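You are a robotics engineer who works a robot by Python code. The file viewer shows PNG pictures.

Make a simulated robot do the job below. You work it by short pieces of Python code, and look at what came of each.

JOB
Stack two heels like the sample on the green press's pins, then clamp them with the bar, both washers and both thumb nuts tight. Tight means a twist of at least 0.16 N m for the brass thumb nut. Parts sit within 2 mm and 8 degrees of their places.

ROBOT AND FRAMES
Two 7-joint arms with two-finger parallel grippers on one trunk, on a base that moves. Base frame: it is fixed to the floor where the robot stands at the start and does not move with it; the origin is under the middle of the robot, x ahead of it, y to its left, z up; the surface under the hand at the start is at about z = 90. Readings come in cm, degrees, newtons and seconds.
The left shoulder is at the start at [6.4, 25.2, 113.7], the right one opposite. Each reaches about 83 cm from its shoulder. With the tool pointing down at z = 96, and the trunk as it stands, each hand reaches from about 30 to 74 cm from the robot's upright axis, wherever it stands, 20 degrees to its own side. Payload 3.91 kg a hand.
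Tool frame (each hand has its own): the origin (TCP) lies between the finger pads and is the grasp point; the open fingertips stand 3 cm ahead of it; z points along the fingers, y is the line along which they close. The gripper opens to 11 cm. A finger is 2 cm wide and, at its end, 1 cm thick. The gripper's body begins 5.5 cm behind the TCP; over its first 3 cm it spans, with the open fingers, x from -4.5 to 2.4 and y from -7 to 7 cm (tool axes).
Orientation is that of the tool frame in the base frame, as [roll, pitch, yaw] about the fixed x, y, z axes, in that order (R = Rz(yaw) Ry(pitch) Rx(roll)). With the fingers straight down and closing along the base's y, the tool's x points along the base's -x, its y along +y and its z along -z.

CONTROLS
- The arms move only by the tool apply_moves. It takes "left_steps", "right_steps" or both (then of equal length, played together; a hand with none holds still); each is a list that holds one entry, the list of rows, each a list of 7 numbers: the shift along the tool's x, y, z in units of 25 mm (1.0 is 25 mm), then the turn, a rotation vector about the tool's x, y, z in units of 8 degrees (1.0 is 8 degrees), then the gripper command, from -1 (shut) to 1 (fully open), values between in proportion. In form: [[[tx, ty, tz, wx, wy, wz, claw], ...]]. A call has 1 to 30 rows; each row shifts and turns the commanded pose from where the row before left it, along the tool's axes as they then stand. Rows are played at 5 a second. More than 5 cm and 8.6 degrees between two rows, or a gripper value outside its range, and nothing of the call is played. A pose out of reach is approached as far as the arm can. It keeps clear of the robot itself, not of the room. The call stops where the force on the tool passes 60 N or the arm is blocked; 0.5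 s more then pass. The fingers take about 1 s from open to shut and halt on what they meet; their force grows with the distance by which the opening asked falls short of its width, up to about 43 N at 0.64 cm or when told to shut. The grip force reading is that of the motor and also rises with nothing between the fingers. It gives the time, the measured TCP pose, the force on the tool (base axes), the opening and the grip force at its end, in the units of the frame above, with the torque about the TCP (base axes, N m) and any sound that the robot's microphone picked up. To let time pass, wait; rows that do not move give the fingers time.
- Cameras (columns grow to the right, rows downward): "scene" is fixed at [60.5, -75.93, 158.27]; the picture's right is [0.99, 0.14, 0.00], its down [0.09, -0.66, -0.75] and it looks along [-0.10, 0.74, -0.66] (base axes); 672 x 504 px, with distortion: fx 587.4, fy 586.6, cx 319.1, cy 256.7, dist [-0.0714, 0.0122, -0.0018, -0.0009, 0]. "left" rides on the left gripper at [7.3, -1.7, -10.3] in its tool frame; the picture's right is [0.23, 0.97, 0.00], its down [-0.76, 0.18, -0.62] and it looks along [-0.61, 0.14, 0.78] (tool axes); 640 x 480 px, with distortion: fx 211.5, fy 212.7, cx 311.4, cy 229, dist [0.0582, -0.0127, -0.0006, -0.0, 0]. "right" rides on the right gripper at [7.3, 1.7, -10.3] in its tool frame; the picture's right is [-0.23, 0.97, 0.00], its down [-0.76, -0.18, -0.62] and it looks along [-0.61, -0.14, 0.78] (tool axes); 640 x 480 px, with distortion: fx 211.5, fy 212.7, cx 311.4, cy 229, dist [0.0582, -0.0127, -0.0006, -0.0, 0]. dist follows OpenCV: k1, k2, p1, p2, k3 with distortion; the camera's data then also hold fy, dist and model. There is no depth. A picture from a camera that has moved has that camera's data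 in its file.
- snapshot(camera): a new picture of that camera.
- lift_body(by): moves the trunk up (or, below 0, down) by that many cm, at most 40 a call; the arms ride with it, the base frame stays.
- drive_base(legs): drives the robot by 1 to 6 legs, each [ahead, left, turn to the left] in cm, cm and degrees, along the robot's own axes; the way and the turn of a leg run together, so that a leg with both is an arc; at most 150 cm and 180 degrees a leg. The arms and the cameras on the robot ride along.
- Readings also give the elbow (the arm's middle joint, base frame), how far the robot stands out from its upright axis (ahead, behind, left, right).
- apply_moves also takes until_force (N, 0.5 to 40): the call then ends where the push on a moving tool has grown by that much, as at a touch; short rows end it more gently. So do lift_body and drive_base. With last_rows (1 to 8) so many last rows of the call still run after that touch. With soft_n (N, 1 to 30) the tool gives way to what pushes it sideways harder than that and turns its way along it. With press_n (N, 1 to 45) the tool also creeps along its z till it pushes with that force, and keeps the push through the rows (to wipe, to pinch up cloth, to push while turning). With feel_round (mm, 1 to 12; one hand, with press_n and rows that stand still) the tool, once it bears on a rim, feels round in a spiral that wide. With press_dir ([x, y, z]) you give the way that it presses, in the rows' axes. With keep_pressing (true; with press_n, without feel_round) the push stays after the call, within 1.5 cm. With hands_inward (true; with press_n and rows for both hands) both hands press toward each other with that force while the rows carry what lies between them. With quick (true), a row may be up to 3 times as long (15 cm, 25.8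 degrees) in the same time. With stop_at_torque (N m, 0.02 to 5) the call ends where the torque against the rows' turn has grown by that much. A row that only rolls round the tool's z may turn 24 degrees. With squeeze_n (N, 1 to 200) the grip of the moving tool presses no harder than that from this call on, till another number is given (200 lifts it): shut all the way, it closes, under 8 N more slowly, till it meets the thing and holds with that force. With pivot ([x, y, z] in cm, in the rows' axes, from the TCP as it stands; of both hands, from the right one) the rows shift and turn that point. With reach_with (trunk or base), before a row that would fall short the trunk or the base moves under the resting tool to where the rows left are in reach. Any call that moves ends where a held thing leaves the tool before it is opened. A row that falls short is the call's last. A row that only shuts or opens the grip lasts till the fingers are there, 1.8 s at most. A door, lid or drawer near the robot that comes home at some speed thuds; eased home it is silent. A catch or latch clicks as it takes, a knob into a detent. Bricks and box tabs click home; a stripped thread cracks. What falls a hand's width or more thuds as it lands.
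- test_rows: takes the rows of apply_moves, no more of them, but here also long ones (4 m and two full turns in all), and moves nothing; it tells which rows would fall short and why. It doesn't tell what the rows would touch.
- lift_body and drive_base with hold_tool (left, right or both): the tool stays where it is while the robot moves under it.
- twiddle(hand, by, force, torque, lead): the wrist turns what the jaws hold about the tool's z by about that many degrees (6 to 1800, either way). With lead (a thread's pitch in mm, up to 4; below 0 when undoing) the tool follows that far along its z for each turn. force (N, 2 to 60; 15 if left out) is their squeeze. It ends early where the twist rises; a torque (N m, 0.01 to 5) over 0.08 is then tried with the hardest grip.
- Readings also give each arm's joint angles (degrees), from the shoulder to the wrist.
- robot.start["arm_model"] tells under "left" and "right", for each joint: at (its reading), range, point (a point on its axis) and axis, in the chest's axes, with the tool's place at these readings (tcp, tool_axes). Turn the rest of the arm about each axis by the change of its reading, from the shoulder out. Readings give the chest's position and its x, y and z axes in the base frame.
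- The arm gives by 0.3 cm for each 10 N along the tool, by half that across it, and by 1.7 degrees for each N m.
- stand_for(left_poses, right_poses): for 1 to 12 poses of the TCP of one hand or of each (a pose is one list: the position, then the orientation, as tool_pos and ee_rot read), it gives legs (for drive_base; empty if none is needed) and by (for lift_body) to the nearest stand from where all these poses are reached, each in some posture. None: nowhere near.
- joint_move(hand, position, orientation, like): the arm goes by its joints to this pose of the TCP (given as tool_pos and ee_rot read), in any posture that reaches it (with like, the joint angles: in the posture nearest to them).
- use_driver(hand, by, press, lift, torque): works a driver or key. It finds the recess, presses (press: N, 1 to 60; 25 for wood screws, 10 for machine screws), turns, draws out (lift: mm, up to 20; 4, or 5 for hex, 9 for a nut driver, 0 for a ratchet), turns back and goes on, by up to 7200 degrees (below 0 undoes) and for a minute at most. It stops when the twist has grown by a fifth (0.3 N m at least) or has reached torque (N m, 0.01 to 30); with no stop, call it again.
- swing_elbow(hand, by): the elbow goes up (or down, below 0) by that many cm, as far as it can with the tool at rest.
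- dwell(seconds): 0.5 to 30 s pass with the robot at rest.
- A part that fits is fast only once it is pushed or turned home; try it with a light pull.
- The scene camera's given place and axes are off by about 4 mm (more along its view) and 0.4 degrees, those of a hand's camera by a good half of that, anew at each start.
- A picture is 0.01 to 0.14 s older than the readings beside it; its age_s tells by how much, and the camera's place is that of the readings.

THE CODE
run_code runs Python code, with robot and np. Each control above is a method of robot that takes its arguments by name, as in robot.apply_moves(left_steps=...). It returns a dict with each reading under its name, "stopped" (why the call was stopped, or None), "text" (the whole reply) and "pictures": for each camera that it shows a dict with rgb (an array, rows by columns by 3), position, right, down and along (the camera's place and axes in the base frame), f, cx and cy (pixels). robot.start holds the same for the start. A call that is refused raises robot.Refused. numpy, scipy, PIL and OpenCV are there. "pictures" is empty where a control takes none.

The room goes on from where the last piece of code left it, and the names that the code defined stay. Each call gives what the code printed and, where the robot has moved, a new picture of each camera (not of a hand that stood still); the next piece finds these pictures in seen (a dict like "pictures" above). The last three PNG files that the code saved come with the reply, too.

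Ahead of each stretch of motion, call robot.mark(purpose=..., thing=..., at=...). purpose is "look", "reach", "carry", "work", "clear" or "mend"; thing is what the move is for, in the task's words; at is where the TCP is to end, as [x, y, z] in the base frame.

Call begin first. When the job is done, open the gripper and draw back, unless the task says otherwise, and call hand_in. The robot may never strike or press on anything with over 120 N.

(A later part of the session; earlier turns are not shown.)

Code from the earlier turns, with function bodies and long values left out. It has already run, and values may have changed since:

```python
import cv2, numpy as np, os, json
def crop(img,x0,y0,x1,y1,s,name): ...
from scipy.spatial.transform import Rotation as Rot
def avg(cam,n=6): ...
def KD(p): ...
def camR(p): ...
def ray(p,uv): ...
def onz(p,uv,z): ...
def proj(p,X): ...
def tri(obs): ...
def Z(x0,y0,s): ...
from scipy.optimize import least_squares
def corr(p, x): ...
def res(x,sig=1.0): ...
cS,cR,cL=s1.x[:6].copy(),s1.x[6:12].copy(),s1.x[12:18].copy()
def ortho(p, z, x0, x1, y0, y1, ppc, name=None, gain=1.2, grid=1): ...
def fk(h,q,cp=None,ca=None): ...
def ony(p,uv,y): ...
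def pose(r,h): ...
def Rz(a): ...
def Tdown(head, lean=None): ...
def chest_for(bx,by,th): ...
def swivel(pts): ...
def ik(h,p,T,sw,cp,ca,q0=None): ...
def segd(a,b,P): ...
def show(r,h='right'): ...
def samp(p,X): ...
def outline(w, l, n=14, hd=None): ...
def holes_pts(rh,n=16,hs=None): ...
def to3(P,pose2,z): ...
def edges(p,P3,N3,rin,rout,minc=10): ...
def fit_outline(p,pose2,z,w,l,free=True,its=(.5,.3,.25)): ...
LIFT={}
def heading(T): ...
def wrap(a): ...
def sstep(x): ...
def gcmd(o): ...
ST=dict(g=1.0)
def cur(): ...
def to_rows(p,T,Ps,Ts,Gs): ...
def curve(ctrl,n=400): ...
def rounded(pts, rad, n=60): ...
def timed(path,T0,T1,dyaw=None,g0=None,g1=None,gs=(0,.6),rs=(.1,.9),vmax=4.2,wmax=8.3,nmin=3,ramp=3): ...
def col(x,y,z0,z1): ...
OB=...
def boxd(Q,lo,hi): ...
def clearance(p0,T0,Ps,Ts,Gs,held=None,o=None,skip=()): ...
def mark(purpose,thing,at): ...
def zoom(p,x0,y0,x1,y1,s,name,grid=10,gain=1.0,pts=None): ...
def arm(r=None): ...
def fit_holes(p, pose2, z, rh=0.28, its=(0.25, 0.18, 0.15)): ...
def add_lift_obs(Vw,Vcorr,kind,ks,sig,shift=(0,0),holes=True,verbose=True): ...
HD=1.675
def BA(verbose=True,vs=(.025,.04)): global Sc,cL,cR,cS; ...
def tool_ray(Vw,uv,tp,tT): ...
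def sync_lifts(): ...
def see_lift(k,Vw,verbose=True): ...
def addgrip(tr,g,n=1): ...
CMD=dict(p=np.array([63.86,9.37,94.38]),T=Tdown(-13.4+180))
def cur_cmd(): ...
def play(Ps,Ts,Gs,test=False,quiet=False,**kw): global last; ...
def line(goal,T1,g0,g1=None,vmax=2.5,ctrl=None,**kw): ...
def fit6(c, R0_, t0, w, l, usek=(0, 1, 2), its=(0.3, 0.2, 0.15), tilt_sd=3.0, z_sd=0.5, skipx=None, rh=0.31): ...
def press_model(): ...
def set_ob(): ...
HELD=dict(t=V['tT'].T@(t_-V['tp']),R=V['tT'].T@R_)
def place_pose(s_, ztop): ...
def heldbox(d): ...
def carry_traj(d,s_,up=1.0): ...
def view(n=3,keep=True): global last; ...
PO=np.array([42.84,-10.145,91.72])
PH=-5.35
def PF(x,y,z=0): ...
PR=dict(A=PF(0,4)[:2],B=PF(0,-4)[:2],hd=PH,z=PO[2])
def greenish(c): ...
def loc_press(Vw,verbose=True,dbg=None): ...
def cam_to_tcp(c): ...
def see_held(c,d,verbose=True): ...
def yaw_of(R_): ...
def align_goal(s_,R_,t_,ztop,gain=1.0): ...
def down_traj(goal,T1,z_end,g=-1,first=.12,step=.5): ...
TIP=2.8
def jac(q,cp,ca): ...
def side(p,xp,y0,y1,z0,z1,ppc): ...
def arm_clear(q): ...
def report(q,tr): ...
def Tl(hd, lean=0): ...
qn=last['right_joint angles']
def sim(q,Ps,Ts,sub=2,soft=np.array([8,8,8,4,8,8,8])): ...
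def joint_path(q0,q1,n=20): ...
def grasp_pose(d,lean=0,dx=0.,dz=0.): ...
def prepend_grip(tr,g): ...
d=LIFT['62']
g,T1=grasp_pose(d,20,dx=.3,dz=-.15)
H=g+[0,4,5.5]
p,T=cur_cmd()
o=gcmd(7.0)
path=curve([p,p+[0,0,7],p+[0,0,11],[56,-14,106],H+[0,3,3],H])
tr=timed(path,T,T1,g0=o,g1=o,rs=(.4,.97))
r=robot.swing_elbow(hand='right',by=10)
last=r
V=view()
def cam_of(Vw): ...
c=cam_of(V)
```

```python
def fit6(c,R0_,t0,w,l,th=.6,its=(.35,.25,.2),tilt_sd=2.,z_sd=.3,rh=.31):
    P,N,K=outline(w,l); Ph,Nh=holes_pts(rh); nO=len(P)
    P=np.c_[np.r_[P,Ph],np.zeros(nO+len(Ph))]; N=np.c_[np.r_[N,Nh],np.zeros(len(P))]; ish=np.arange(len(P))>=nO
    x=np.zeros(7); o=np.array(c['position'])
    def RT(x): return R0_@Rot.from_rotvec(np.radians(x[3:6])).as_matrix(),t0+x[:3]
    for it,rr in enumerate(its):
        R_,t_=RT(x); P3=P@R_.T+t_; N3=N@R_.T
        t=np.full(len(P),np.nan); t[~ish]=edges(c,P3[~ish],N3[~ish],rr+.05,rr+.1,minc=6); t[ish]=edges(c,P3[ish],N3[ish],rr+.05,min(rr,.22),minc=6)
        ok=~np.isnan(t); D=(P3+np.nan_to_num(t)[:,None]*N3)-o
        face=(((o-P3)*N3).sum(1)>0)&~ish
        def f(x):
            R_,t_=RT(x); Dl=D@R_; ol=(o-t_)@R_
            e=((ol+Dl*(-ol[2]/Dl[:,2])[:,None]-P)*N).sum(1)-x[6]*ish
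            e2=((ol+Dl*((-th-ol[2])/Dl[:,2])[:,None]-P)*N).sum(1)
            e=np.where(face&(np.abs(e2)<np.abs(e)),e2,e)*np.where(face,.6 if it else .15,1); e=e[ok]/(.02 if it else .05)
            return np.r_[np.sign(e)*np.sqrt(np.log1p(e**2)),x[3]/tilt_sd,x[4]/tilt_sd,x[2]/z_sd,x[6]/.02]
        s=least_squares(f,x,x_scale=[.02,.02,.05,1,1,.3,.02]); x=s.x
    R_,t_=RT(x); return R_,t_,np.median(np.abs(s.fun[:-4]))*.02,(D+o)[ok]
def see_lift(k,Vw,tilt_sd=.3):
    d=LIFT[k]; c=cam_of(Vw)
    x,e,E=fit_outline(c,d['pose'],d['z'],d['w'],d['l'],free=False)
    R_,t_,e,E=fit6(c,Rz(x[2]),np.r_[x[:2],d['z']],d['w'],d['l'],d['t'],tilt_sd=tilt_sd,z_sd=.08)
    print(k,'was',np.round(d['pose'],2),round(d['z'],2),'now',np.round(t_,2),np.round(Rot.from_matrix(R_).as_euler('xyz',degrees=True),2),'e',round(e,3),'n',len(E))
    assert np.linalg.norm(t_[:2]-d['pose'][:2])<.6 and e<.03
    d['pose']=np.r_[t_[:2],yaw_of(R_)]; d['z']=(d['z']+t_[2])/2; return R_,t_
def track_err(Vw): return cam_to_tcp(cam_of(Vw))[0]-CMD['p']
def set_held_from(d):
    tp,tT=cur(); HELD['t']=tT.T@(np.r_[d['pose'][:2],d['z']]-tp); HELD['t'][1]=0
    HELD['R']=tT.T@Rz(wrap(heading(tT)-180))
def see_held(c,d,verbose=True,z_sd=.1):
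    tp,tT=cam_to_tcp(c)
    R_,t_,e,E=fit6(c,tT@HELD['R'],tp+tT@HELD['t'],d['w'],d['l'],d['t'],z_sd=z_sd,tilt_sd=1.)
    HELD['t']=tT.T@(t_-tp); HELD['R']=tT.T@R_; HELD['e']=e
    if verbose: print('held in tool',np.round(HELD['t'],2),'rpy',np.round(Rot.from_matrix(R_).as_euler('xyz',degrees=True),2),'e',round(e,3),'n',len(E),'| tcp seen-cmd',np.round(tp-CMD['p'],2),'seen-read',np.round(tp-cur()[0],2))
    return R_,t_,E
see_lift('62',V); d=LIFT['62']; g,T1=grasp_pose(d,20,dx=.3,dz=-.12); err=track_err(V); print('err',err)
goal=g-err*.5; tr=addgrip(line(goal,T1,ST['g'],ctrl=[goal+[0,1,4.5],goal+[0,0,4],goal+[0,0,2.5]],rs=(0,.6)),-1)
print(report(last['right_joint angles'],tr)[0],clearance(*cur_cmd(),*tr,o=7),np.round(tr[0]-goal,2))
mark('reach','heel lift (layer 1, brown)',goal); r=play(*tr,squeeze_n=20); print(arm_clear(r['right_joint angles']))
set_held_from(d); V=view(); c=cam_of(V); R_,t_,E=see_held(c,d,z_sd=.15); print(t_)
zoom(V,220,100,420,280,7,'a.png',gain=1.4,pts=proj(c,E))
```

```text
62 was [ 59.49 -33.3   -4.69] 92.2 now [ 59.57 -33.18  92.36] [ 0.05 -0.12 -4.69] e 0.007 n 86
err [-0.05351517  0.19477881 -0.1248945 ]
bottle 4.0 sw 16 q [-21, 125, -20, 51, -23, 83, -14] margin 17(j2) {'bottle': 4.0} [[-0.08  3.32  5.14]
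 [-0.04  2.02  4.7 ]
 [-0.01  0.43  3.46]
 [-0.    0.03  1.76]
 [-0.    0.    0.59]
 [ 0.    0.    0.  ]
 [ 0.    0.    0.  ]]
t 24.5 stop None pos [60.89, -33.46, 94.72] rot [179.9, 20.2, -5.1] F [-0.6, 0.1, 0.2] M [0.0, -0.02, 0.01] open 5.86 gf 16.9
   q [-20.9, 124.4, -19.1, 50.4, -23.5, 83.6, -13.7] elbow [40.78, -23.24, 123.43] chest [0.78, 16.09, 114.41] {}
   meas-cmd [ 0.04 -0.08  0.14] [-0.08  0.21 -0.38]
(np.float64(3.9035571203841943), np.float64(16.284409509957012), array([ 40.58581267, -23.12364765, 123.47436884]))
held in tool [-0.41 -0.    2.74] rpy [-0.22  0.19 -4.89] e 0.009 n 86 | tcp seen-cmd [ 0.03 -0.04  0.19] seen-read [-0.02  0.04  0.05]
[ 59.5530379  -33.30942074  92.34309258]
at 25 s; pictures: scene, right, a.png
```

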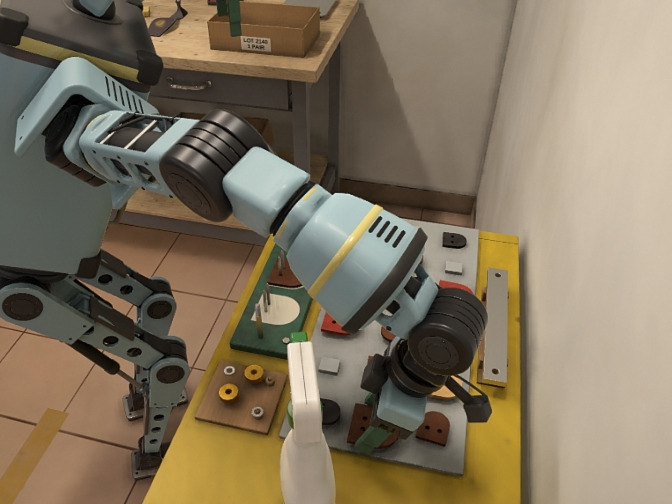

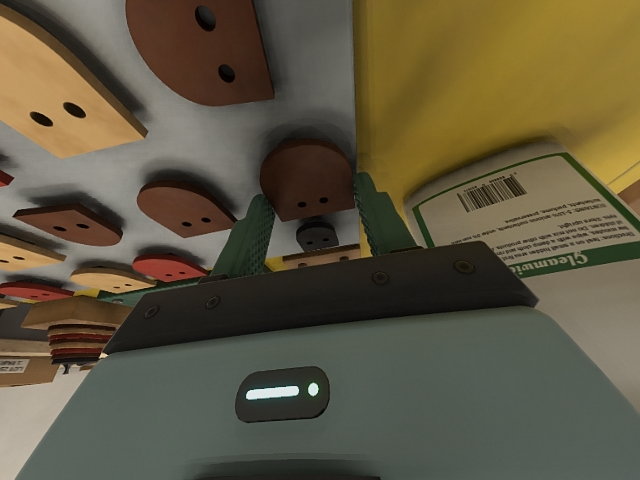

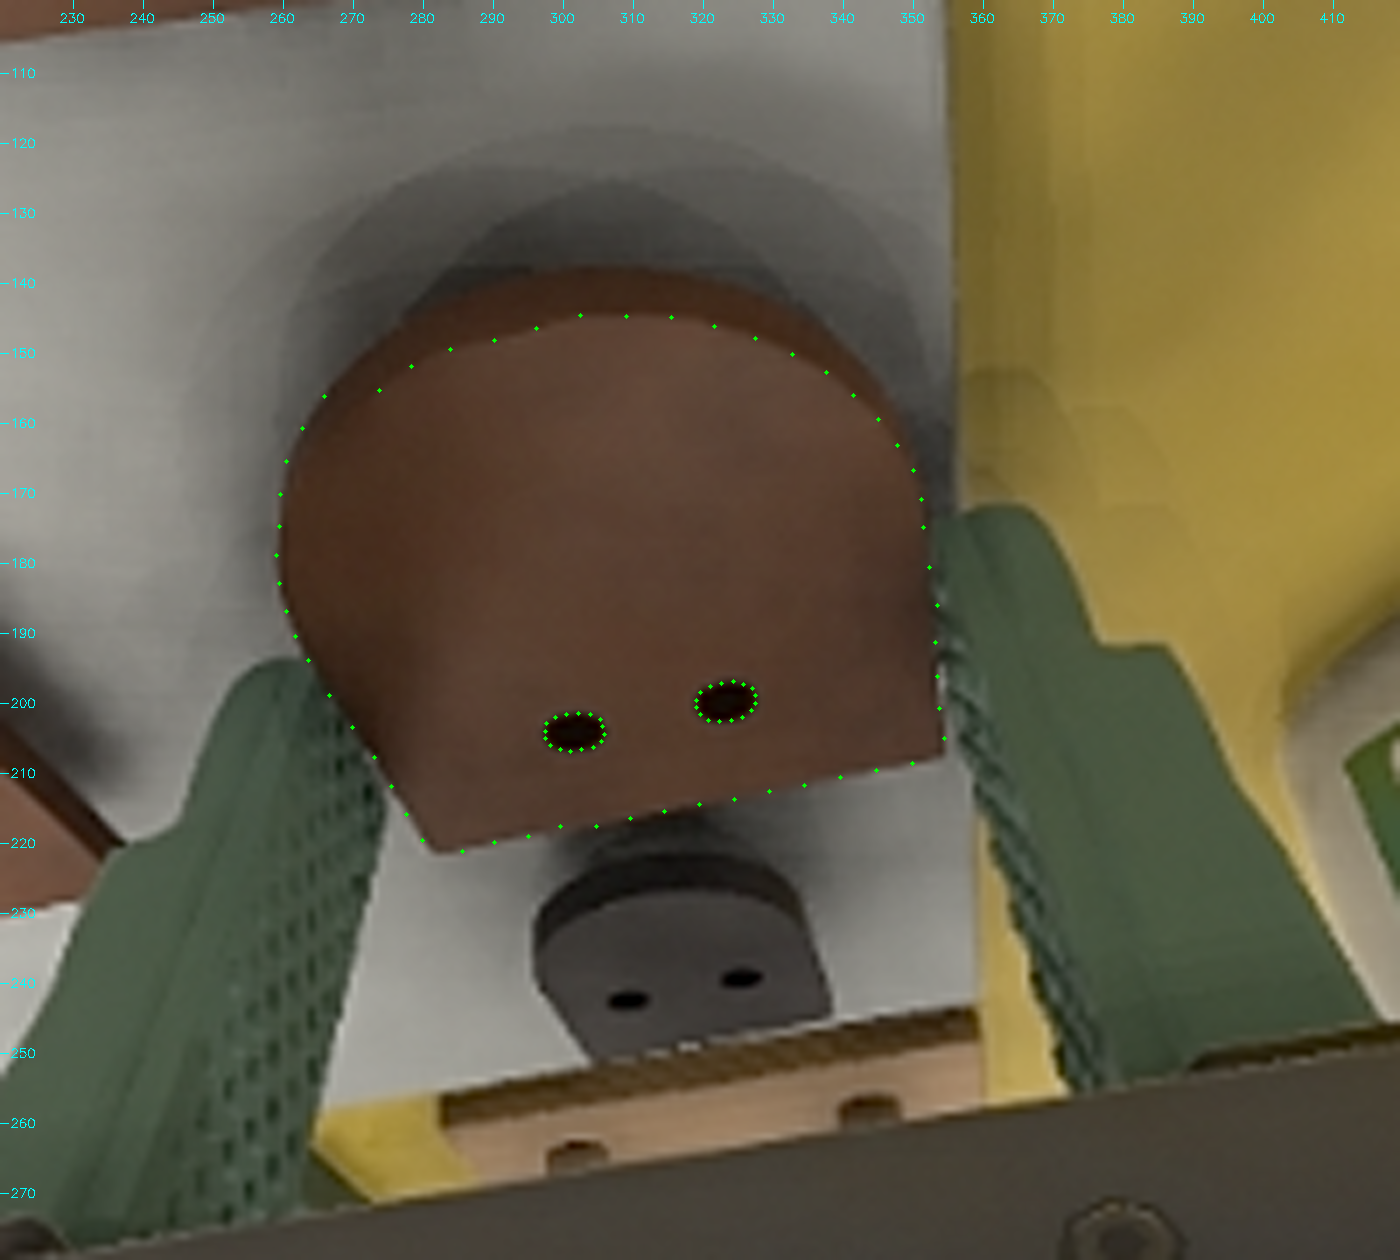

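```python
for k,dd in LIFT.items():
    if k not in('13','63','61'): dd['z']=92.35
def held_clear(p0,T0,tr,lo,hi):
    best={}; Pp,Tp=p0,T0
    for P,T in zip(tr[0],tr[1]):
        rv=Rot.from_matrix(Tp.T@T).as_rotvec()
        for f in(.25,.5,.75,1):
            Pq=Pp+(P-Pp)*f; Tq=Tp@Rot.from_rotvec(rv*f).as_matrix()
            for k,(Q,rad) in OB.items():
                best[k]=min(best.get(k,99),boxd((Q-Pq-Tq@HELD['t'])@(Tq@HELD['R']),lo,hi).min()-rad)
        Pp,Tp=P,T
    return {'held-'+k:round(float(v),1) for k,v in best.items() if v<2.5}
def place_pose(s_,ztop,dyaw=None):
    p,T=cur_cmd(); dy=wrap(PH-yaw_of(T@HELD['R']))
    if dyaw is not None: dy+=360*np.round((dyaw-dy)/360)
    T1=Rz(dy)@T; return np.r_[PR[s_],ztop]-T1@HELD['t'],T1,dy
def carry_traj(d,s_,up=.7,dyaw=None,away=(0,0),rs=(.15,.85)):
    p,T=cur_cmd(); goal,T1,dy=place_pose(s_,PO[2]+4.55+up+d['t'],dyaw)
    path=curve([p,p+[0,0,6],[p[0]+away[0],p[1]+away[1],goal[2]+3],[goal[0]+6,goal[1],goal[2]+3],goal+[0,0,3],goal])
    tr=timed(path,T,T1,dyaw=dy,g0=-1,g1=-1,rs=rs)
    cl=clearance(p,T,*tr,o=d['w']); cl.update(held_clear(p,T,tr,(-HD,-d['w']/2,-d['t']),(d['l']-HD,d['w']/2,0)))
    return tr,goal,cl
tr,goal,cl=carry_traj(d,'B',away=(0,7)); print(len(tr[0]),goal,cl,play(*tr,test=True),report(last['right_joint angles'],tr)[0])
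if min(cl.values())>.35:
    mark('carry','heel lift (layer 1, brown)',goal); r=play(*tr)
    V=view(); c=loc_press(V,dbg='a.png'); R_,t_,E=see_held(c,d); print(t_,t_[:2]-PR['B'])
```

```text
10 [ 43.77943477 -14.25594741 100.00093906] {'studN': 1.2, 'pinsA': 3.3, 'pinsB': 2.2, 'held-studN': 1.9, 'held-pinsB': 0.4} every row is in reach bottle 4.2 sw 34 q [24, 139, -29, 119, -37, 64, 27] margin 8(j2)
t 27.0 stop None pos [43.82, -14.35, 100.27] rot [179.9, 20.1, -5.9] F [-0.9, -0.2, 0.1] M [0.0, 0.0, 0.0] open 5.86 gf 21.2
   q [28.1, 133.4, -27.8, 119.2, -42.3, 68.6, 32.4] elbow [27.69, -26.64, 135.71] chest [0.87, 16.13, 114.55] {}
   meas-cmd [ 0.04 -0.09  0.27] [-0.08  0.11 -0.3 ]
press fit [-0.004  0.092  0.103 -0.053  0.128  0.043] edges 89 med 0.006 screws [ 0.1  -0.35 -0.09 -0.19]
held in tool [-0.4   0.    2.73] rpy [-0.2   0.1  -5.67] e 0.009 n 86 | tcp seen-cmd [-0.11  0.06  0.14] seen-read [-0.15  0.15 -0.13]
[ 42.3515517  -14.06776079  97.7210054 ] [-0.11549035  0.05981406]
at 27 s; pictures: scene, right, a.png
```

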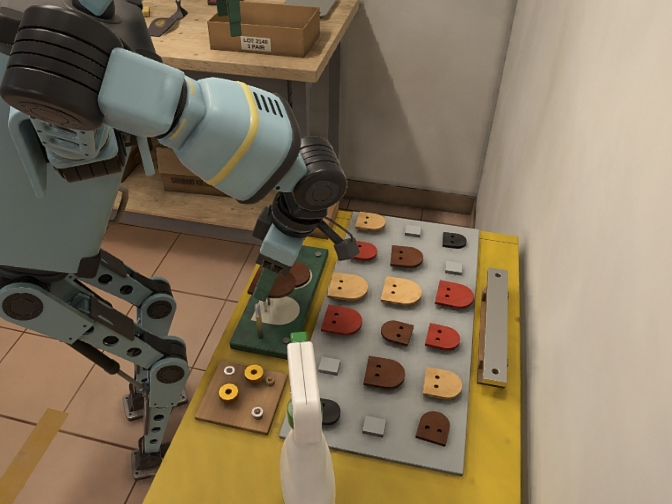

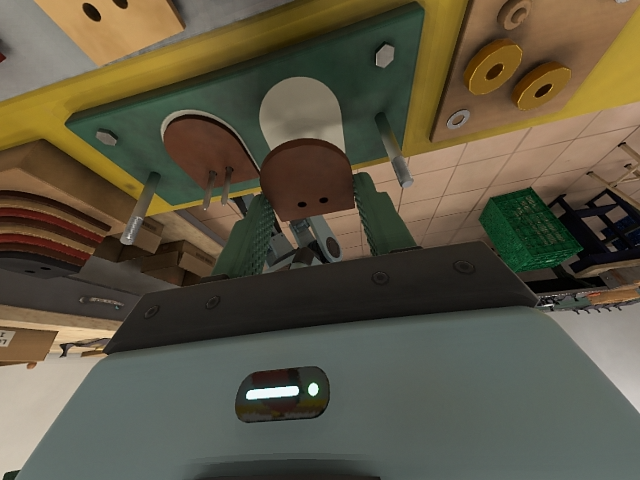

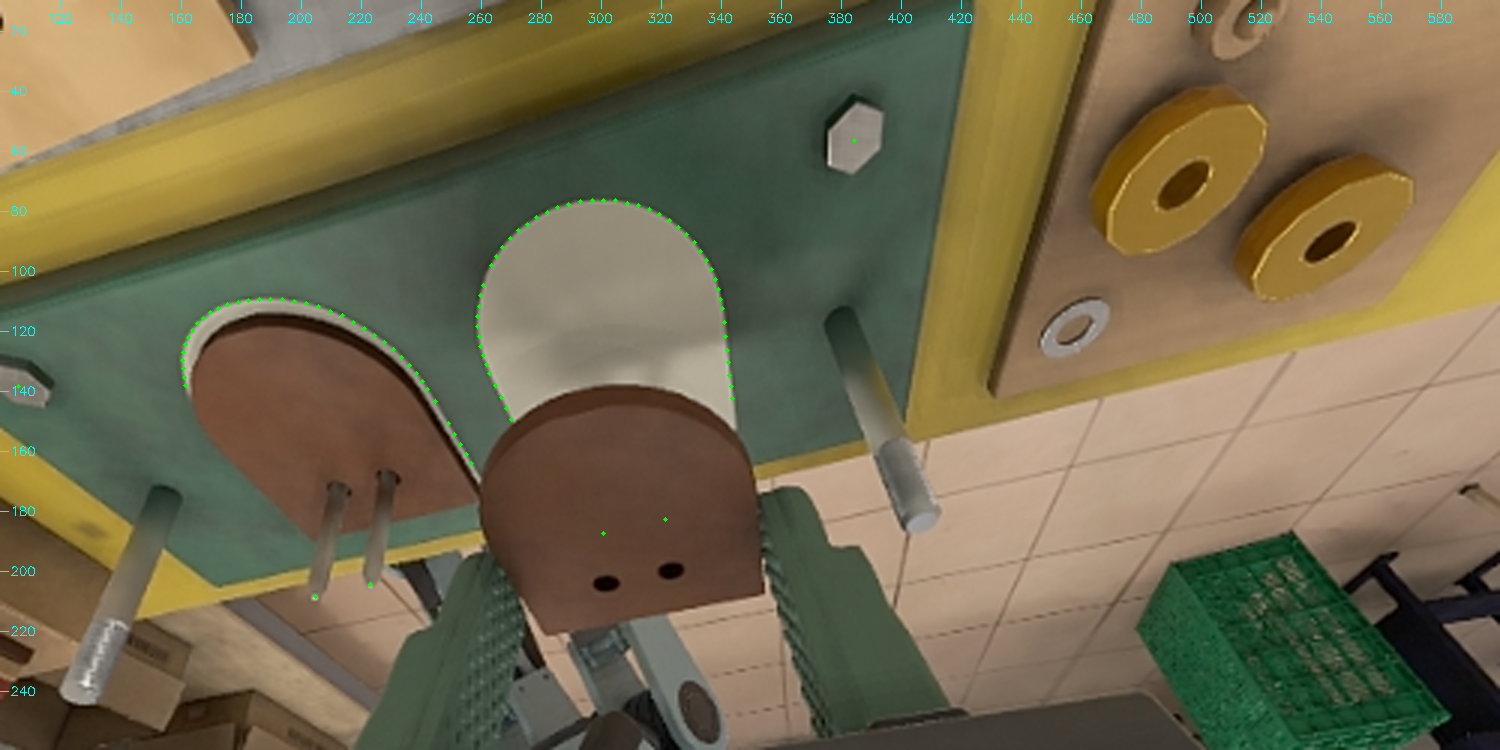

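```python
LOC=[c]
STACK=dict(A=.6,B=0.)
def seat(s_,d,R_,t_,name,gain=.8,over=.15,f=4):
    global V
    goal,T1=align_goal(s_,R_,t_,PO[2]+STACK[s_]+d['t'],gain=gain)
    tr=down_traj(goal,T1,goal[2]-over,first=.3); mark('carry',name,goal)
    p,T=cur_cmd(); rows=to_rows(p,T,*tr)
    r=robot.apply_moves(right_steps=[rows],until_force=f); globals()['last']=r; show(r)
    V=view(); c=loc_press(V); LOC.append(c); tp=cam_to_tcp(c)[0]
    CMD['p']=tr[0][-1].copy(); CMD['T']=T1
    if r['stopped']: CMD['p'][2]=(tp[2]+cur()[0][2])/2
    R2,t2,E=see_held(c,d); gap=t2[2]-d['t']-PO[2]-STACK[s_]
    print('off pins',np.round(t2[:2]-PR[s_],2),'gap under lift',round(gap,2)); return gap
gap=seat('B',d,R_,t_,'heel lift (layer 1, brown)')
```

```text
t 29.6 stop stopped in row 11 (right hand): the force on the tool changed by as much as was asked; the commanded pose now lies on the row's line, as far along as the tool got pos [43.91, -14.37, 96.15] rot [179.9, 20.1, -5.6] F [0.6, 0.3, 0.9] M [-0.01, -0.02, -0.04] open 5.86 gf 21.2
   q [23.2, 130.0, -28.0, 119.6, -46.4, 63.3, 33.6] elbow [30.14, -26.93, 133.73] chest [0.86, 16.14, 114.55] {}
press fit [ 0.066 -0.     0.007  0.016  0.053  0.011] edges 64 med 0.009 screws [ 0.01 -0.31 -0.1  -0.21]
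held in tool [-0.41  0.    2.72] rpy [-0.1   0.02 -5.1 ] e 0.012 n 86 | tcp seen-cmd [-0.14  0.01 -0.02] seen-read [-0.18  0.08 -0.04]
off pins [-0.05 -0.05] gap under lift 1.38
at 30 s; pictures: scene, right
```

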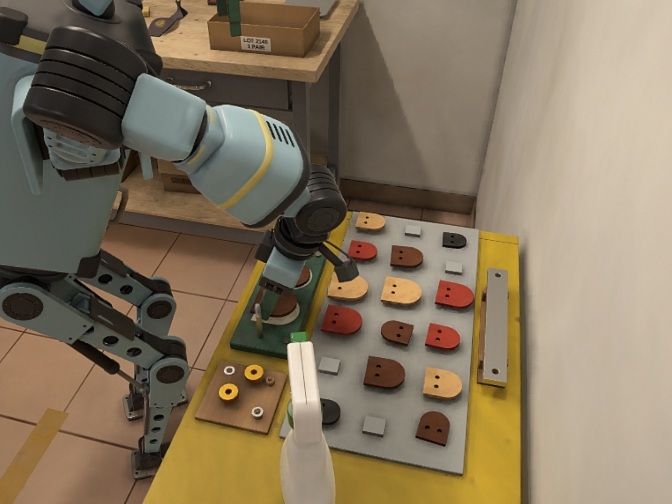

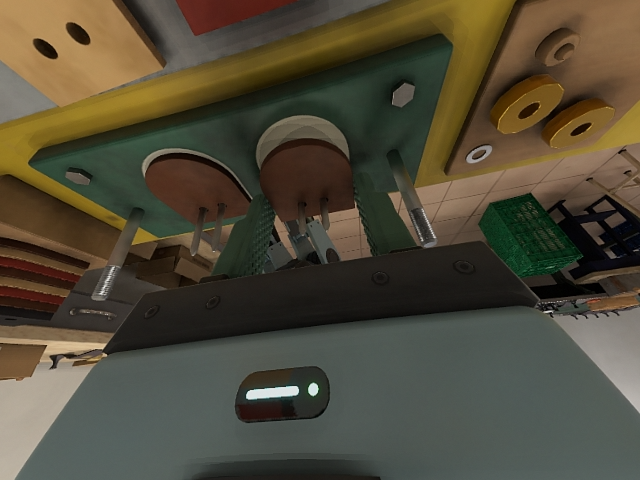

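```python
def push_on(s_,d,gap,name,f=8,over=.15,shift=(0,0)):
    global V
    p,T=cur_cmd(); goal=p+[shift[0],shift[1],-gap]; tr=down_traj(goal,T,goal[2]-over,first=min(.4,gap/2)); mark('carry',name,goal)
    r=robot.apply_moves(right_steps=[to_rows(p,T,*tr)],until_force=f); globals()['last']=r; show(r)
    V=view(); c=loc_press(V); tp=cam_to_tcp(c)[0]; CMD['p']=tr[0][-1].copy()
    if r['stopped']: CMD['p'][2]=(tp[2]+cur()[0][2])/2
    R2,t2,E=see_held(c,d); gap=t2[2]-d['t']-PO[2]-STACK[s_]
    print('off pins',np.round(t2[:2]-PR[s_],2),'gap under lift',round(gap,2)); return gap
gap=push_on('B',d,gap,'heel lift (layer 1, brown)')
```

```text
t 31.4 stop stopped in row 4 (right hand): the force on the tool changed by as much as was asked; the commanded pose now lies on the row's line, as far along as the tool got pos [43.85, -14.3, 94.75] rot [180.0, 20.1, -5.6] F [0.6, 0.0, 1.6] M [0.0, -0.03, 0.0] open 5.86 gf 20.8
   q [21.3, 128.8, -27.8, 119.5, -47.7, 61.6, 34.3] elbow [30.96, -26.78, 133.11] chest [0.85, 16.14, 114.55] {}
press fit [-0.011  0.047  0.018  0.008  0.121  0.005] edges 55 med 0.01 screws [-0.01 -0.43 -0.07 -0.24]
held in tool [-0.4   0.    2.74] rpy [-0.36  0.23 -5.07] e 0.012 n 86 | tcp seen-cmd [-0.14  0.03 -0.01] seen-read [-0.12  0.03 -0.03]
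off pins [-0.05 -0.03] gap under lift -0.03
at 31 s; pictures: scene, right
```

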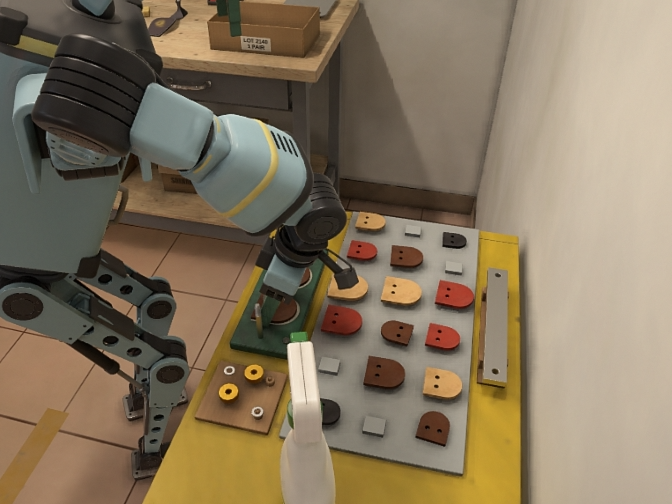

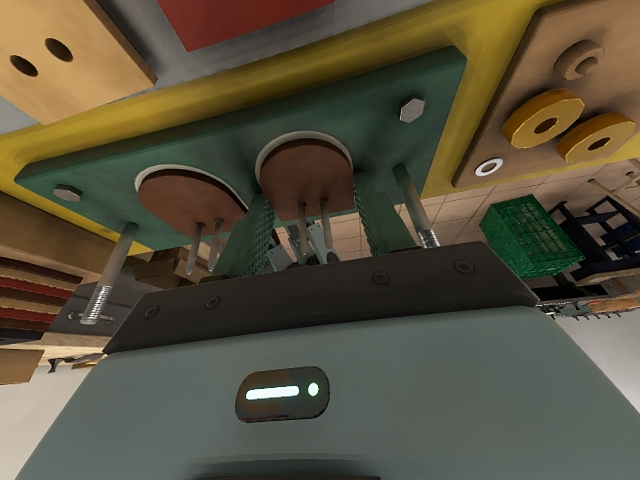

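```python
LIFT['62']['done']=True; STACK['B']=.6
LAY=dict(A=['12'],B=['62'])
def set_stack_ob():
    for s_ in 'AB':
        z=PO[2]; Q=[]
        for k in LAY[s_]:
            dd=LIFT[k]; z+=dd['t']; Q.append(to3(outline(dd['w'],dd['l'],n=8)[0],np.r_[PR[s_],PH],z))
        OB['stack'+s_]=(np.vstack(Q),0.)
set_stack_ob()
COL={1:'brown',2:'tan',3:'red',4:'brown',5:'tan',6:'red',7:'brown',8:'black'}
def nm(d): return 'heel lift (layer %d, %s)'%(d['n'],COL[d['n']])
def pathlen(p,tr): return np.linalg.norm(np.diff(np.r_[[p],tr[0]],axis=0),axis=1).sum()
def plan_go(H,T1,o0,o1,dyaw=None,rs=(.35,.95),need=.9,extra=0):
    p,T=cur_cmd(); c0=clearance(p,T,[p],[T],[gcmd(o0)]); best=None; fw=Rz(PH)[:,0]
    for h in (1,2,3.5,5,7,9):
        for xf in (0,3,6):
            top=max(H[2],p[2])+h+extra
            ctrl=[p,np.r_[p[:2],p[2]+.6*(top-p[2])],np.r_[p[:2],top]+fw*xf,np.r_[H[:2],top],H+[0,0,1],H]
            tr=timed(curve(ctrl),T,T1,dyaw=dyaw,g0=gcmd(o0),g1=gcmd(o1),gs=(.55,.551),rs=rs)
            cl=clearance(p,T,*tr)
            if all(v>=min(need,c0.get(k,9)-.11) for k,v in cl.items()): return tr,cl
    raise RuntimeError(('no path',c0,cl))
def go_to(k,wprev,dyaw=None,hover=3.,off=(0,0),lean=0,dz=0.,dx=0.,rs=(.35,.95),run=True):
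    global V
    d=LIFT[k]; g,T1=grasp_pose(d,lean,dx=dx,dz=dz); H=g+[off[0],off[1],hover+d['t']]
    o0=wprev+1.1; o1=d['w']+1.3
    if o1<o0+.3 and o1>o0-.6: o1=o0
    tr,cl=plan_go(H,T1,o0,o1,dyaw=dyaw,rs=rs); t=play(*tr,test=True); rep=report(last['right_joint angles'],tr)[0]
    print('go',k,len(tr[0]),'rows top',round(tr[0][:,2].max(),1),cl,t,rep)
    if not run: return tr
    assert t=='every row is in reach' and float(rep.split()[1])>2.2
    mark('reach',nm(d),H); r=play(*prepend_grip(tr,gcmd(o0))); assert not r['stopped']
    V=view()
def pick(k,lean=0,dz=-.02,dx=0.,tilt_sd=.3):
    global V
    d=LIFT[k]; see_lift(k,V,tilt_sd); g,T1=grasp_pose(d,lean,dx=dx,dz=dz); err=track_err(V); goal=g-err*.6
    tr=addgrip(line(goal,T1,ST['g'],ctrl=[goal+[0,0,2.5],goal+[0,0,1.5]],rs=(0,.6)),-1)
    mark('reach',nm(d),goal); r=play(*tr,squeeze_n=20); assert not r['stopped'] and abs(r['right_opening']-d['w'])<.15
    set_held_from(d); V=view(); R_,t_,E=see_held(cam_of(V),d,z_sd=.12)
def carry_traj(d,s_,up=.7,dyaw=None,away=(0,0),rs=(.15,.85)):
    p,T=cur_cmd(); goal,T1,dy=place_pose(s_,PO[2]+4.55+up+d['t'],dyaw); fw=Rz(PH)[:,0]
    c1=clearance(goal,T1,[goal],[T1],[-1],o=d['w'])
    for h in (1.5,2.5,4,6):
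        for xf in (2,5,8):
            path=curve([p,p+[0,0,4],[p[0]+away[0],p[1]+away[1],goal[2]+h],goal+fw*xf+[0,0,h],goal+[0,0,h*.6],goal])
            tr=timed(path,T,T1,dyaw=dy,g0=-1,g1=-1,rs=rs)
            cl=clearance(p,T,*tr,o=d['w']); hc=held_clear(p,T,tr,(-HD,-d['w']/2,-d['t']),(d['l']-HD,d['w']/2,0))
            if all(v>=min(1.,c1.get(k,9)-.11) for k,v in cl.items()) and all(v>=(up-.3 if k[-1]==s_ else 1) for k,v in hc.items()):
                cl.update(hc); return tr,goal,cl
    raise RuntimeError(('no path',cl,hc))
def carry(k,s_,**kw):
    global V,R_,t_
    d=LIFT[k]; tr,goal,cl=carry_traj(d,s_,**kw); t=play(*tr,test=True); rep=report(last['right_joint angles'],tr)[0]
    print('carry',k,s_,len(tr[0]),'rows',cl,t,rep); assert t=='every row is in reach' and float(rep.split()[1])>2.2
    mark('carry',nm(d),goal); r=play(*tr); assert not r['stopped']
    V=view(); c=loc_press(V,dbg='a.png'); LOC.append(c); R_,t_,E=see_held(c,d); print('off pins',np.round(t_[:2]-PR[s_],2),'z',round(t_[2],2))
    assert np.linalg.norm(t_[:2]-PR[s_])<.6 and HELD['e']<.025
def put(k,s_):
    d=LIFT[k]; gap=seat(s_,d,R_,t_,nm(d),f=7,over=.1)
    if gap<.3:
        d['done']=True; LAY[s_].append(k); STACK[s_]+=d['t']; set_stack_ob(); print('== seated',k,s_)
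    else: raise RuntimeError('not seated')
go_to('31',5.86); pick('31'); carry('31','A')
```

```text
go 31 7 rows top 98.9 {'studN': 0.5, 'pinsA': 1.6, 'pinsB': 1.6, 'stackA': 0.6, 'stackB': 0.5} every row is in reach bottle 16.7 sw 39 q [12, 135, -11, 115, -54, 50, 43] margin 12(j2)
t 33.6 stop None pos [53.48, -7.87, 98.03] rot [179.8, 0.3, -2.2] F [0.2, 0.0, -0.3] M [0.03, -0.01, 0.02] open 6.94 gf 0.1
   q [12.0, 132.2, -8.8, 114.7, -56.6, 53.4, 45.5] elbow [33.2, -23.55, 133.89] chest [0.86, 16.12, 114.6] {}
   meas-cmd [ 0.16  0.04 -0.12] [-0.19  0.31 -0.17]
31 was [53.32 -7.91 -2.03] 92.35 now [53.42 -7.9  92.39] [-0.02  0.18 -2.87] e 0.007 n 86
t 35.9 stop None pos [53.22, -8.07, 94.64] rot [180.0, 0.2, -3.1] F [0.3, 0.9, 0.3] M [-0.06, 0.01, 0.03] open 5.53 gf 16.7
   q [7.1, 131.4, -9.2, 115.4, -59.8, 48.2, 48.3] elbow [34.74, -23.11, 133.07] chest [0.86, 16.13, 114.59] {}
   meas-cmd [-0.14 -0.13  0.02] [ 0.01  0.2  -0.23]
held in tool [0.15 0.01 2.19] rpy [-0.51  0.59 -2.53] e 0.007 n 86 | tcp seen-cmd [-0.19 -0.06 -0.02] seen-read [-0.05  0.07 -0.04]
carry 31 A 6 rows {'studF': 1.3, 'pinsA': 1.9, 'pinsB': 3.3, 'held-pinsA': 0.4} every row is in reach bottle 20.9 sw 40 q [27, 139, -16, 137, -58, 48, 60] margin 7(j4)
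t 37.5 stop None pos [43.19, -5.85, 99.83] rot [179.9, 0.3, -6.0] F [0.3, -0.1, -0.1] M [0.04, 0.01, -0.03] open 5.53 gf 16.4
   q [28.9, 132.5, -14.0, 136.3, -63.1, 54.3, 64.7] elbow [27.7, -26.52, 135.81] chest [0.87, 16.13, 114.59] {}
   meas-cmd [0.12 0.29 0.07] [-0.07  0.31 -0.22]
press fit [ 0.115 -0.02   0.12   0.     0.016  0.04 ] edges 78 med 0.006 screws [0.09 0.04]
held in tool [0.15 0.01 2.19] rpy [-0.16  0.49 -5.5 ] e 0.007 n 86 | tcp seen-cmd [-0.04  0.17 -0.06] seen-read [-0.17 -0.12 -0.14]
off pins [-0.06  0.17] z 97.5
at 38 s; pictures: scene, right, a.png
```

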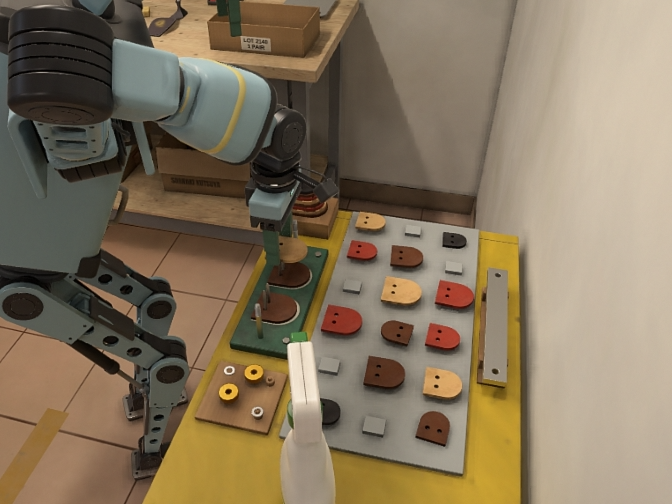

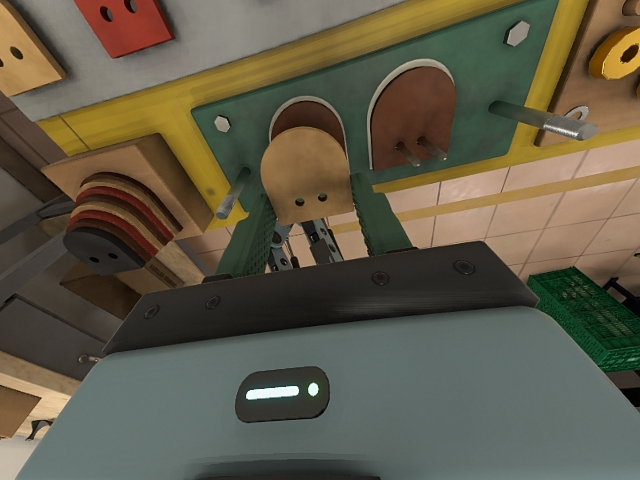

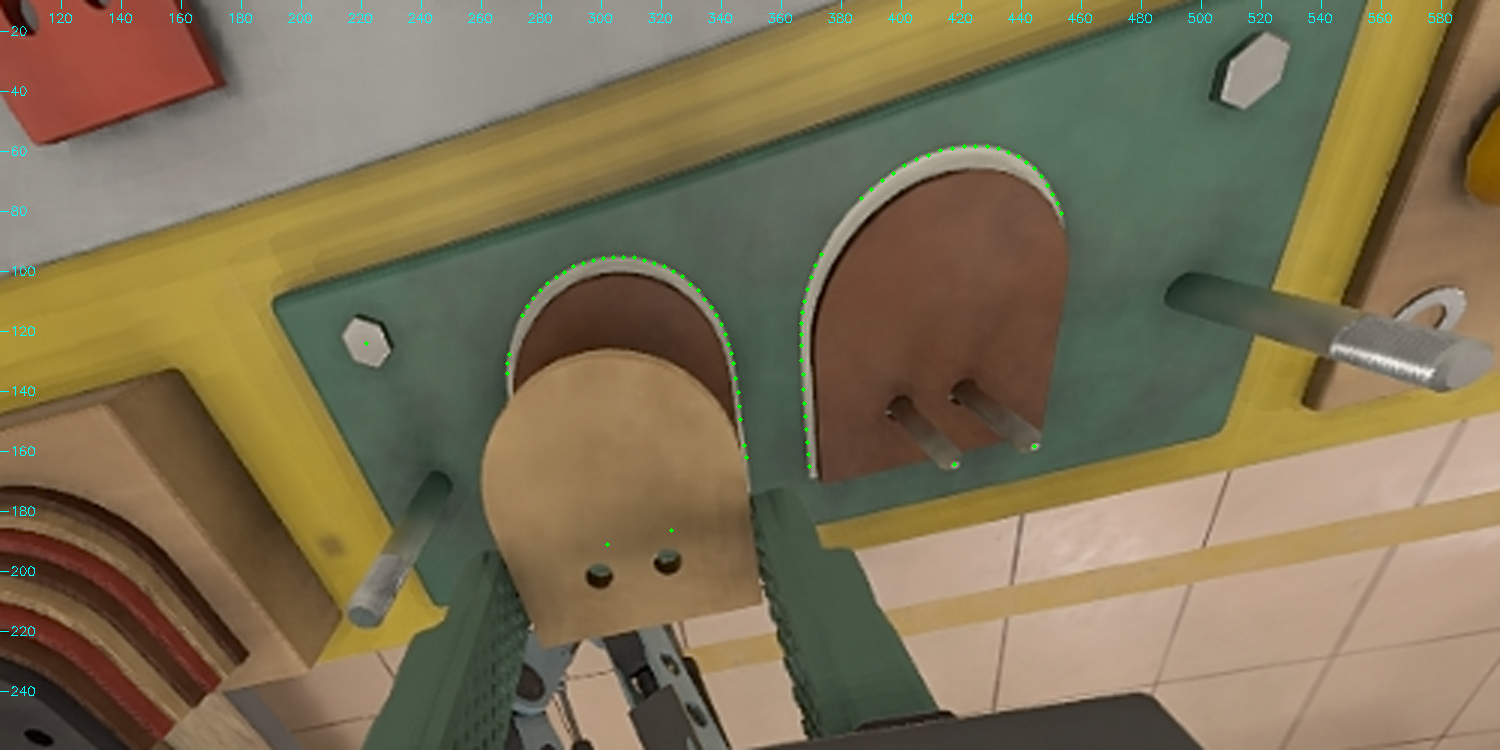

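```python
put('31','A'); go_to('32',LIFT['31']['w']); pick('32'); carry('32','B')
```

```text
t 39.9 stop None pos [43.17, -6.19, 95.21] rot [-180.0, 0.2, -5.9] F [3.0, 2.8, 2.2] M [0.04, -0.05, 0.02] open 5.53 gf 16.7
   q [21.3, 130.6, -15.7, 137.2, -72.2, 47.3, 69.8] elbow [30.59, -25.88, 134.46] chest [0.88, 16.17, 114.59] {}
press fit [ 0.049 -0.075  0.072  0.008 -0.004  0.031] edges 77 med 0.005 screws [0.1  0.01]
held in tool [0.15 0.   2.2 ] rpy [-0.21  0.73 -5.16] e 0.009 n 85 | tcp seen-cmd [-0.06  0.08  0.05] seen-read [-0.12 -0.01 -0.08]
off pins [-0.02 -0.06] gap under lift 0.01
== seated 31 A
go 32 8 rows top 98.9 {'studF': 0.8, 'pinsA': 2.2, 'pinsB': 2.0, 'stackA': 0.4, 'stackB': 0.7} every row is in reach bottle 19.7 sw 48 q [-4, 128, 7, 94, -56, 62, 41] margin 7(j4)
t 42.8 stop None pos [61.81, -7.89, 98.1] rot [180.0, 0.5, -5.3] F [0.2, -0.3, 0.3] M [0.01, -0.01, -0.02] open 6.64 gf 0.1
   q [-4.2, 127.6, 7.1, 93.8, -55.8, 62.9, 41.1] elbow [37.79, -22.45, 129.59] chest [0.85, 16.13, 114.59] {}
   meas-cmd [-0.15 -0.17 -0.05] [ 0.05  0.5  -0.2 ]
32 was [61.96 -7.72 -5.1 ] 92.35 now [61.98 -7.73 92.35] [-0.05  0.17 -5.47] e 0.009 n 86
t 45.0 stop None pos [62.07, -7.83, 94.61] rot [179.9, 0.4, -5.7] F [-0.4, -0.2, -0.8] M [0.01, 0.0, 0.01] open 5.54 gf 17.0
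   q [-9.1, 127.4, 7.3, 94.0, -57.1, 58.0, 42.3] elbow [39.42, -22.16, 128.29] chest [0.86, 16.13, 114.59] {}
   meas-cmd [ 0.01 -0.23  0.05] [-0.06  0.41 -0.23]
held in tool [0.04 0.01 2.14] rpy [ 0.16  0.18 -5.24] e 0.007 n 86 | tcp seen-cmd [ 0.06 -0.19 -0.04] seen-read [ 0.05  0.04 -0.09]
carry 32 B 9 rows {'studN': 1.3, 'pinsA': 3.0, 'pinsB': 1.8, 'held-pinsB': 0.4} every row is in reach bottle 18.7 sw 50 q [47, 133, -37, 135, -65, 57, 50] margin 9(j4)
t 47.3 stop None pos [42.45, -14.22, 99.94] rot [179.7, 0.3, -6.2] F [-0.1, 0.6, 0.1] M [0.03, 0.01, -0.02] open 5.54 gf 17.2
   q [46.6, 133.1, -36.4, 134.8, -64.3, 57.1, 49.6] elbow [21.64, -30.3, 134.58] chest [0.86, 16.13, 114.59] {}
   meas-cmd [ 0.02 -0.11  0.23] [-0.27  0.33 -0.28]
press fit [ 0.076  0.08  -0.103 -0.002  0.077  0.035] edges 65 med 0.005 screws [ 0.04 -0.1   0.03  0.04]
held in tool [0.03 0.01 2.16] rpy [-0.15  0.22 -5.67] e 0.007 n 86 | tcp seen-cmd [-0.03 -0.05  0.08] seen-read [-0.05  0.06 -0.15]
off pins [-0.06 -0.06] z 97.62
at 47 s; pictures: scene, right, a.png
```

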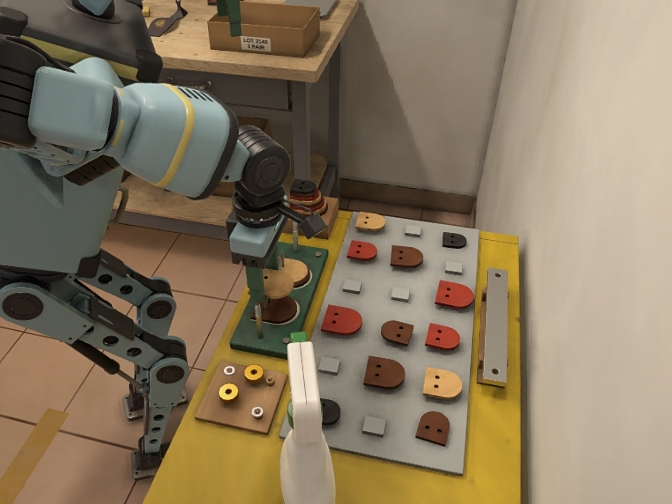

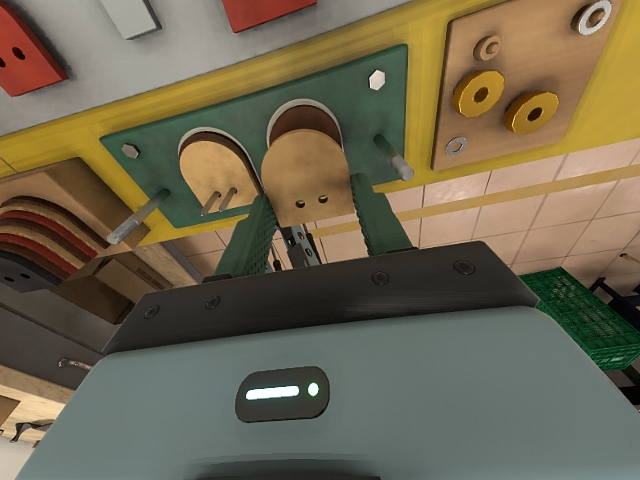

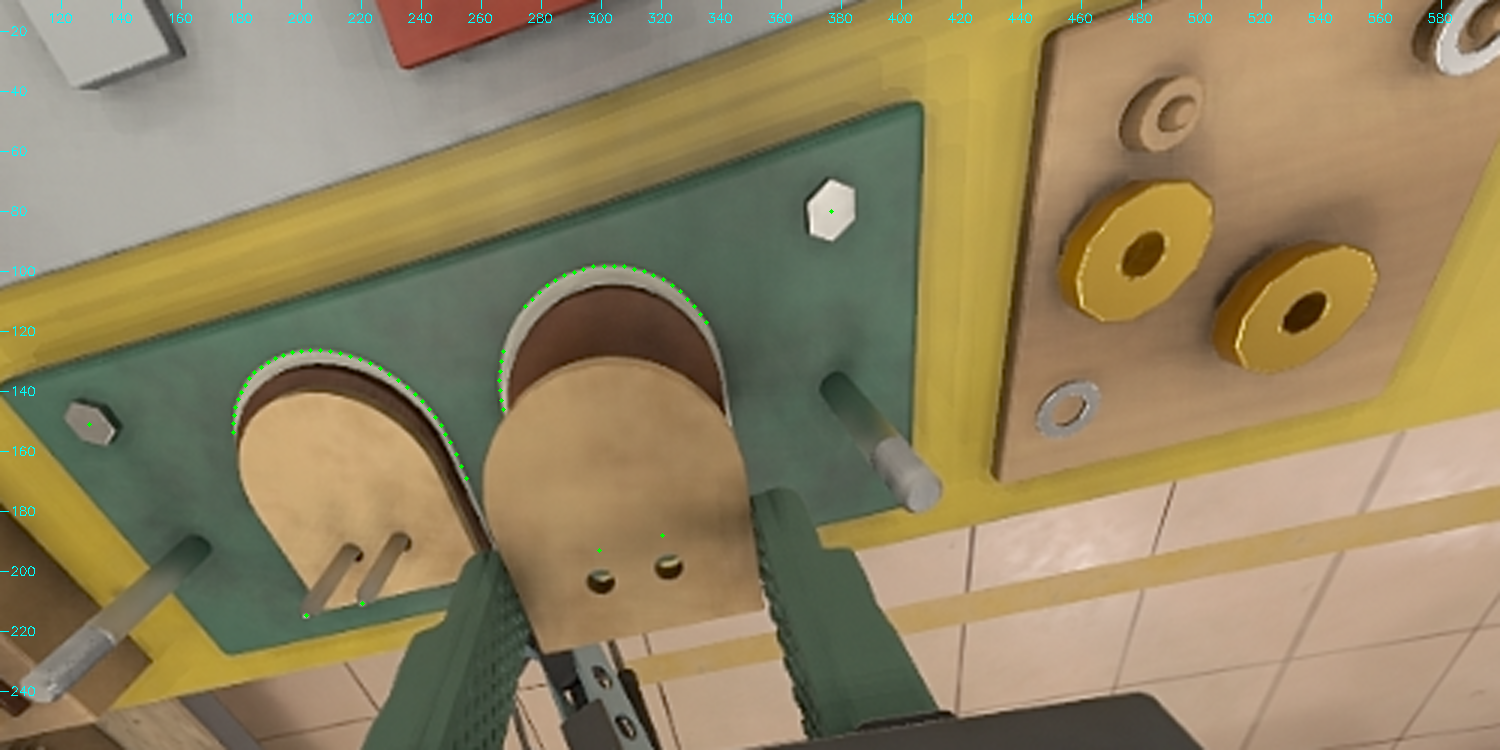

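```python
put('32','B')
CMD['T']=Rot.from_rotvec(np.radians([-.1,.33,-.22])).as_matrix()@CMD['T']
go_to('33',LIFT['32']['w']); pick('33'); carry('33','A')
```

```text
t 50.2 stop stopped in row 11 (right hand): the force on the tool changed by as much as was asked; the commanded pose now lies on the row's line, as far along as the tool got pos [42.55, -14.24, 95.24] rot [179.6, 0.4, -6.4] F [0.3, -1.1, 0.5] M [0.01, 0.02, 0.01] open 5.54 gf 16.9
   q [40.5, 129.1, -38.8, 135.6, -73.0, 50.7, 55.1] elbow [24.67, -30.31, 133.11] chest [0.85, 16.13, 114.59] {}
press fit [-0.021 -0.049 -0.012  0.015  0.02   0.031] edges 66 med 0.006 screws [ 0.09 -0.06 -0.09  0.06]
held in tool [0.04 0.01 2.13] rpy [-0.43  0.4  -5.78] e 0.009 n 86 | tcp seen-cmd [-0.03 -0.03 -0.05] seen-read [-0.11  0.15 -0.1 ]
off pins [-0.01  0.01] gap under lift 0.09
== seated 32 B
go 33 10 rows top 98.9 {'studN': 0.8, 'pinsA': 1.5, 'pinsB': 1.7, 'wall': 2.6, 'stackA': 0.8, 'stackB': 0.4} every row is in reach bottle 17.3 sw 45 q [-24, 133, 21, 67, -49, 69, 32] margin 9(j4)
t 53.1 stop None pos [70.57, -7.14, 98.38] rot [179.7, -0.2, -8.4] F [0.2, 0.1, 0.3] M [-0.01, 0.0, 0.02] open 6.65 gf 0.1
   q [-23.7, 133.2, 20.1, 67.5, -48.9, 69.1, 32.4] elbow [42.85, -17.23, 126.25] chest [0.84, 16.13, 114.59] {}
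   meas-cmd [-0.08  0.13  0.23] [-0.33 -0.15  0.06]
33 was [70.65 -7.27 -8.46] 92.35 now [70.7  -7.25 92.42] [-0.08  0.01 -8.57] e 0.009 n 86
t 56.0 stop None pos [70.66, -7.35, 94.46] rot [-179.7, -0.1, -8.5] F [0.3, 1.1, -0.1] M [0.05, 0.01, 0.0] open 5.21 gf 17.5
   q [-28.1, 132.6, 20.3, 67.5, -48.5, 64.6, 32.0] elbow [43.24, -16.68, 124.7] chest [0.86, 16.13, 114.59] {}
   meas-cmd [-0.11 -0.03  0.06] [ 0.28 -0.14  0.07]
held in tool [0.03 0.01 2.06] rpy [-0.33  0.12 -8.8 ] e 0.007 n 86 | tcp seen-cmd [-0.09 -0.02  0.07] seen-read [0.01 0.01 0.01]
carry 33 A 10 rows {'studF': 1.4, 'pinsA': 1.7, 'pinsB': 3.4, 'wall': 2.5, 'stackA': 3.9, 'held-pinsA': 0.4} every row is in reach bottle 19.5 sw 54 q [31, 127, -13, 136, -67, 60, 67] margin 8(j4)
t 58.4 stop None pos [43.18, -6.28, 99.4] rot [-179.8, 0.2, -5.3] F [0.2, 0.9, -0.5] M [-0.04, 0.0, 0.05] open 5.21 gf 17.5
   q [31.3, 126.5, -14.0, 136.5, -67.6, 59.1, 67.1] elbow [28.03, -29.01, 133.22] chest [0.9, 16.13, 114.58] {}
   meas-cmd [-0.   -0.13 -0.23] [ 0.22  0.18 -0.29]
press fit [ 0.005 -0.025 -0.113 -0.031 -0.099 -0.025] edges 78 med 0.007 screws [ 0.01 -0.05 -0.14 -0.02]
held in tool [0.03 0.   2.07] rpy [-0.52  0.51 -5.57] e 0.009 n 86 | tcp seen-cmd [-0.13 -0.04 -0.31] seen-read [-0.13  0.08 -0.08]
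off pins [-0.13 -0.03] z 97.25
at 58 s; pictures: scene, right, a.png
```

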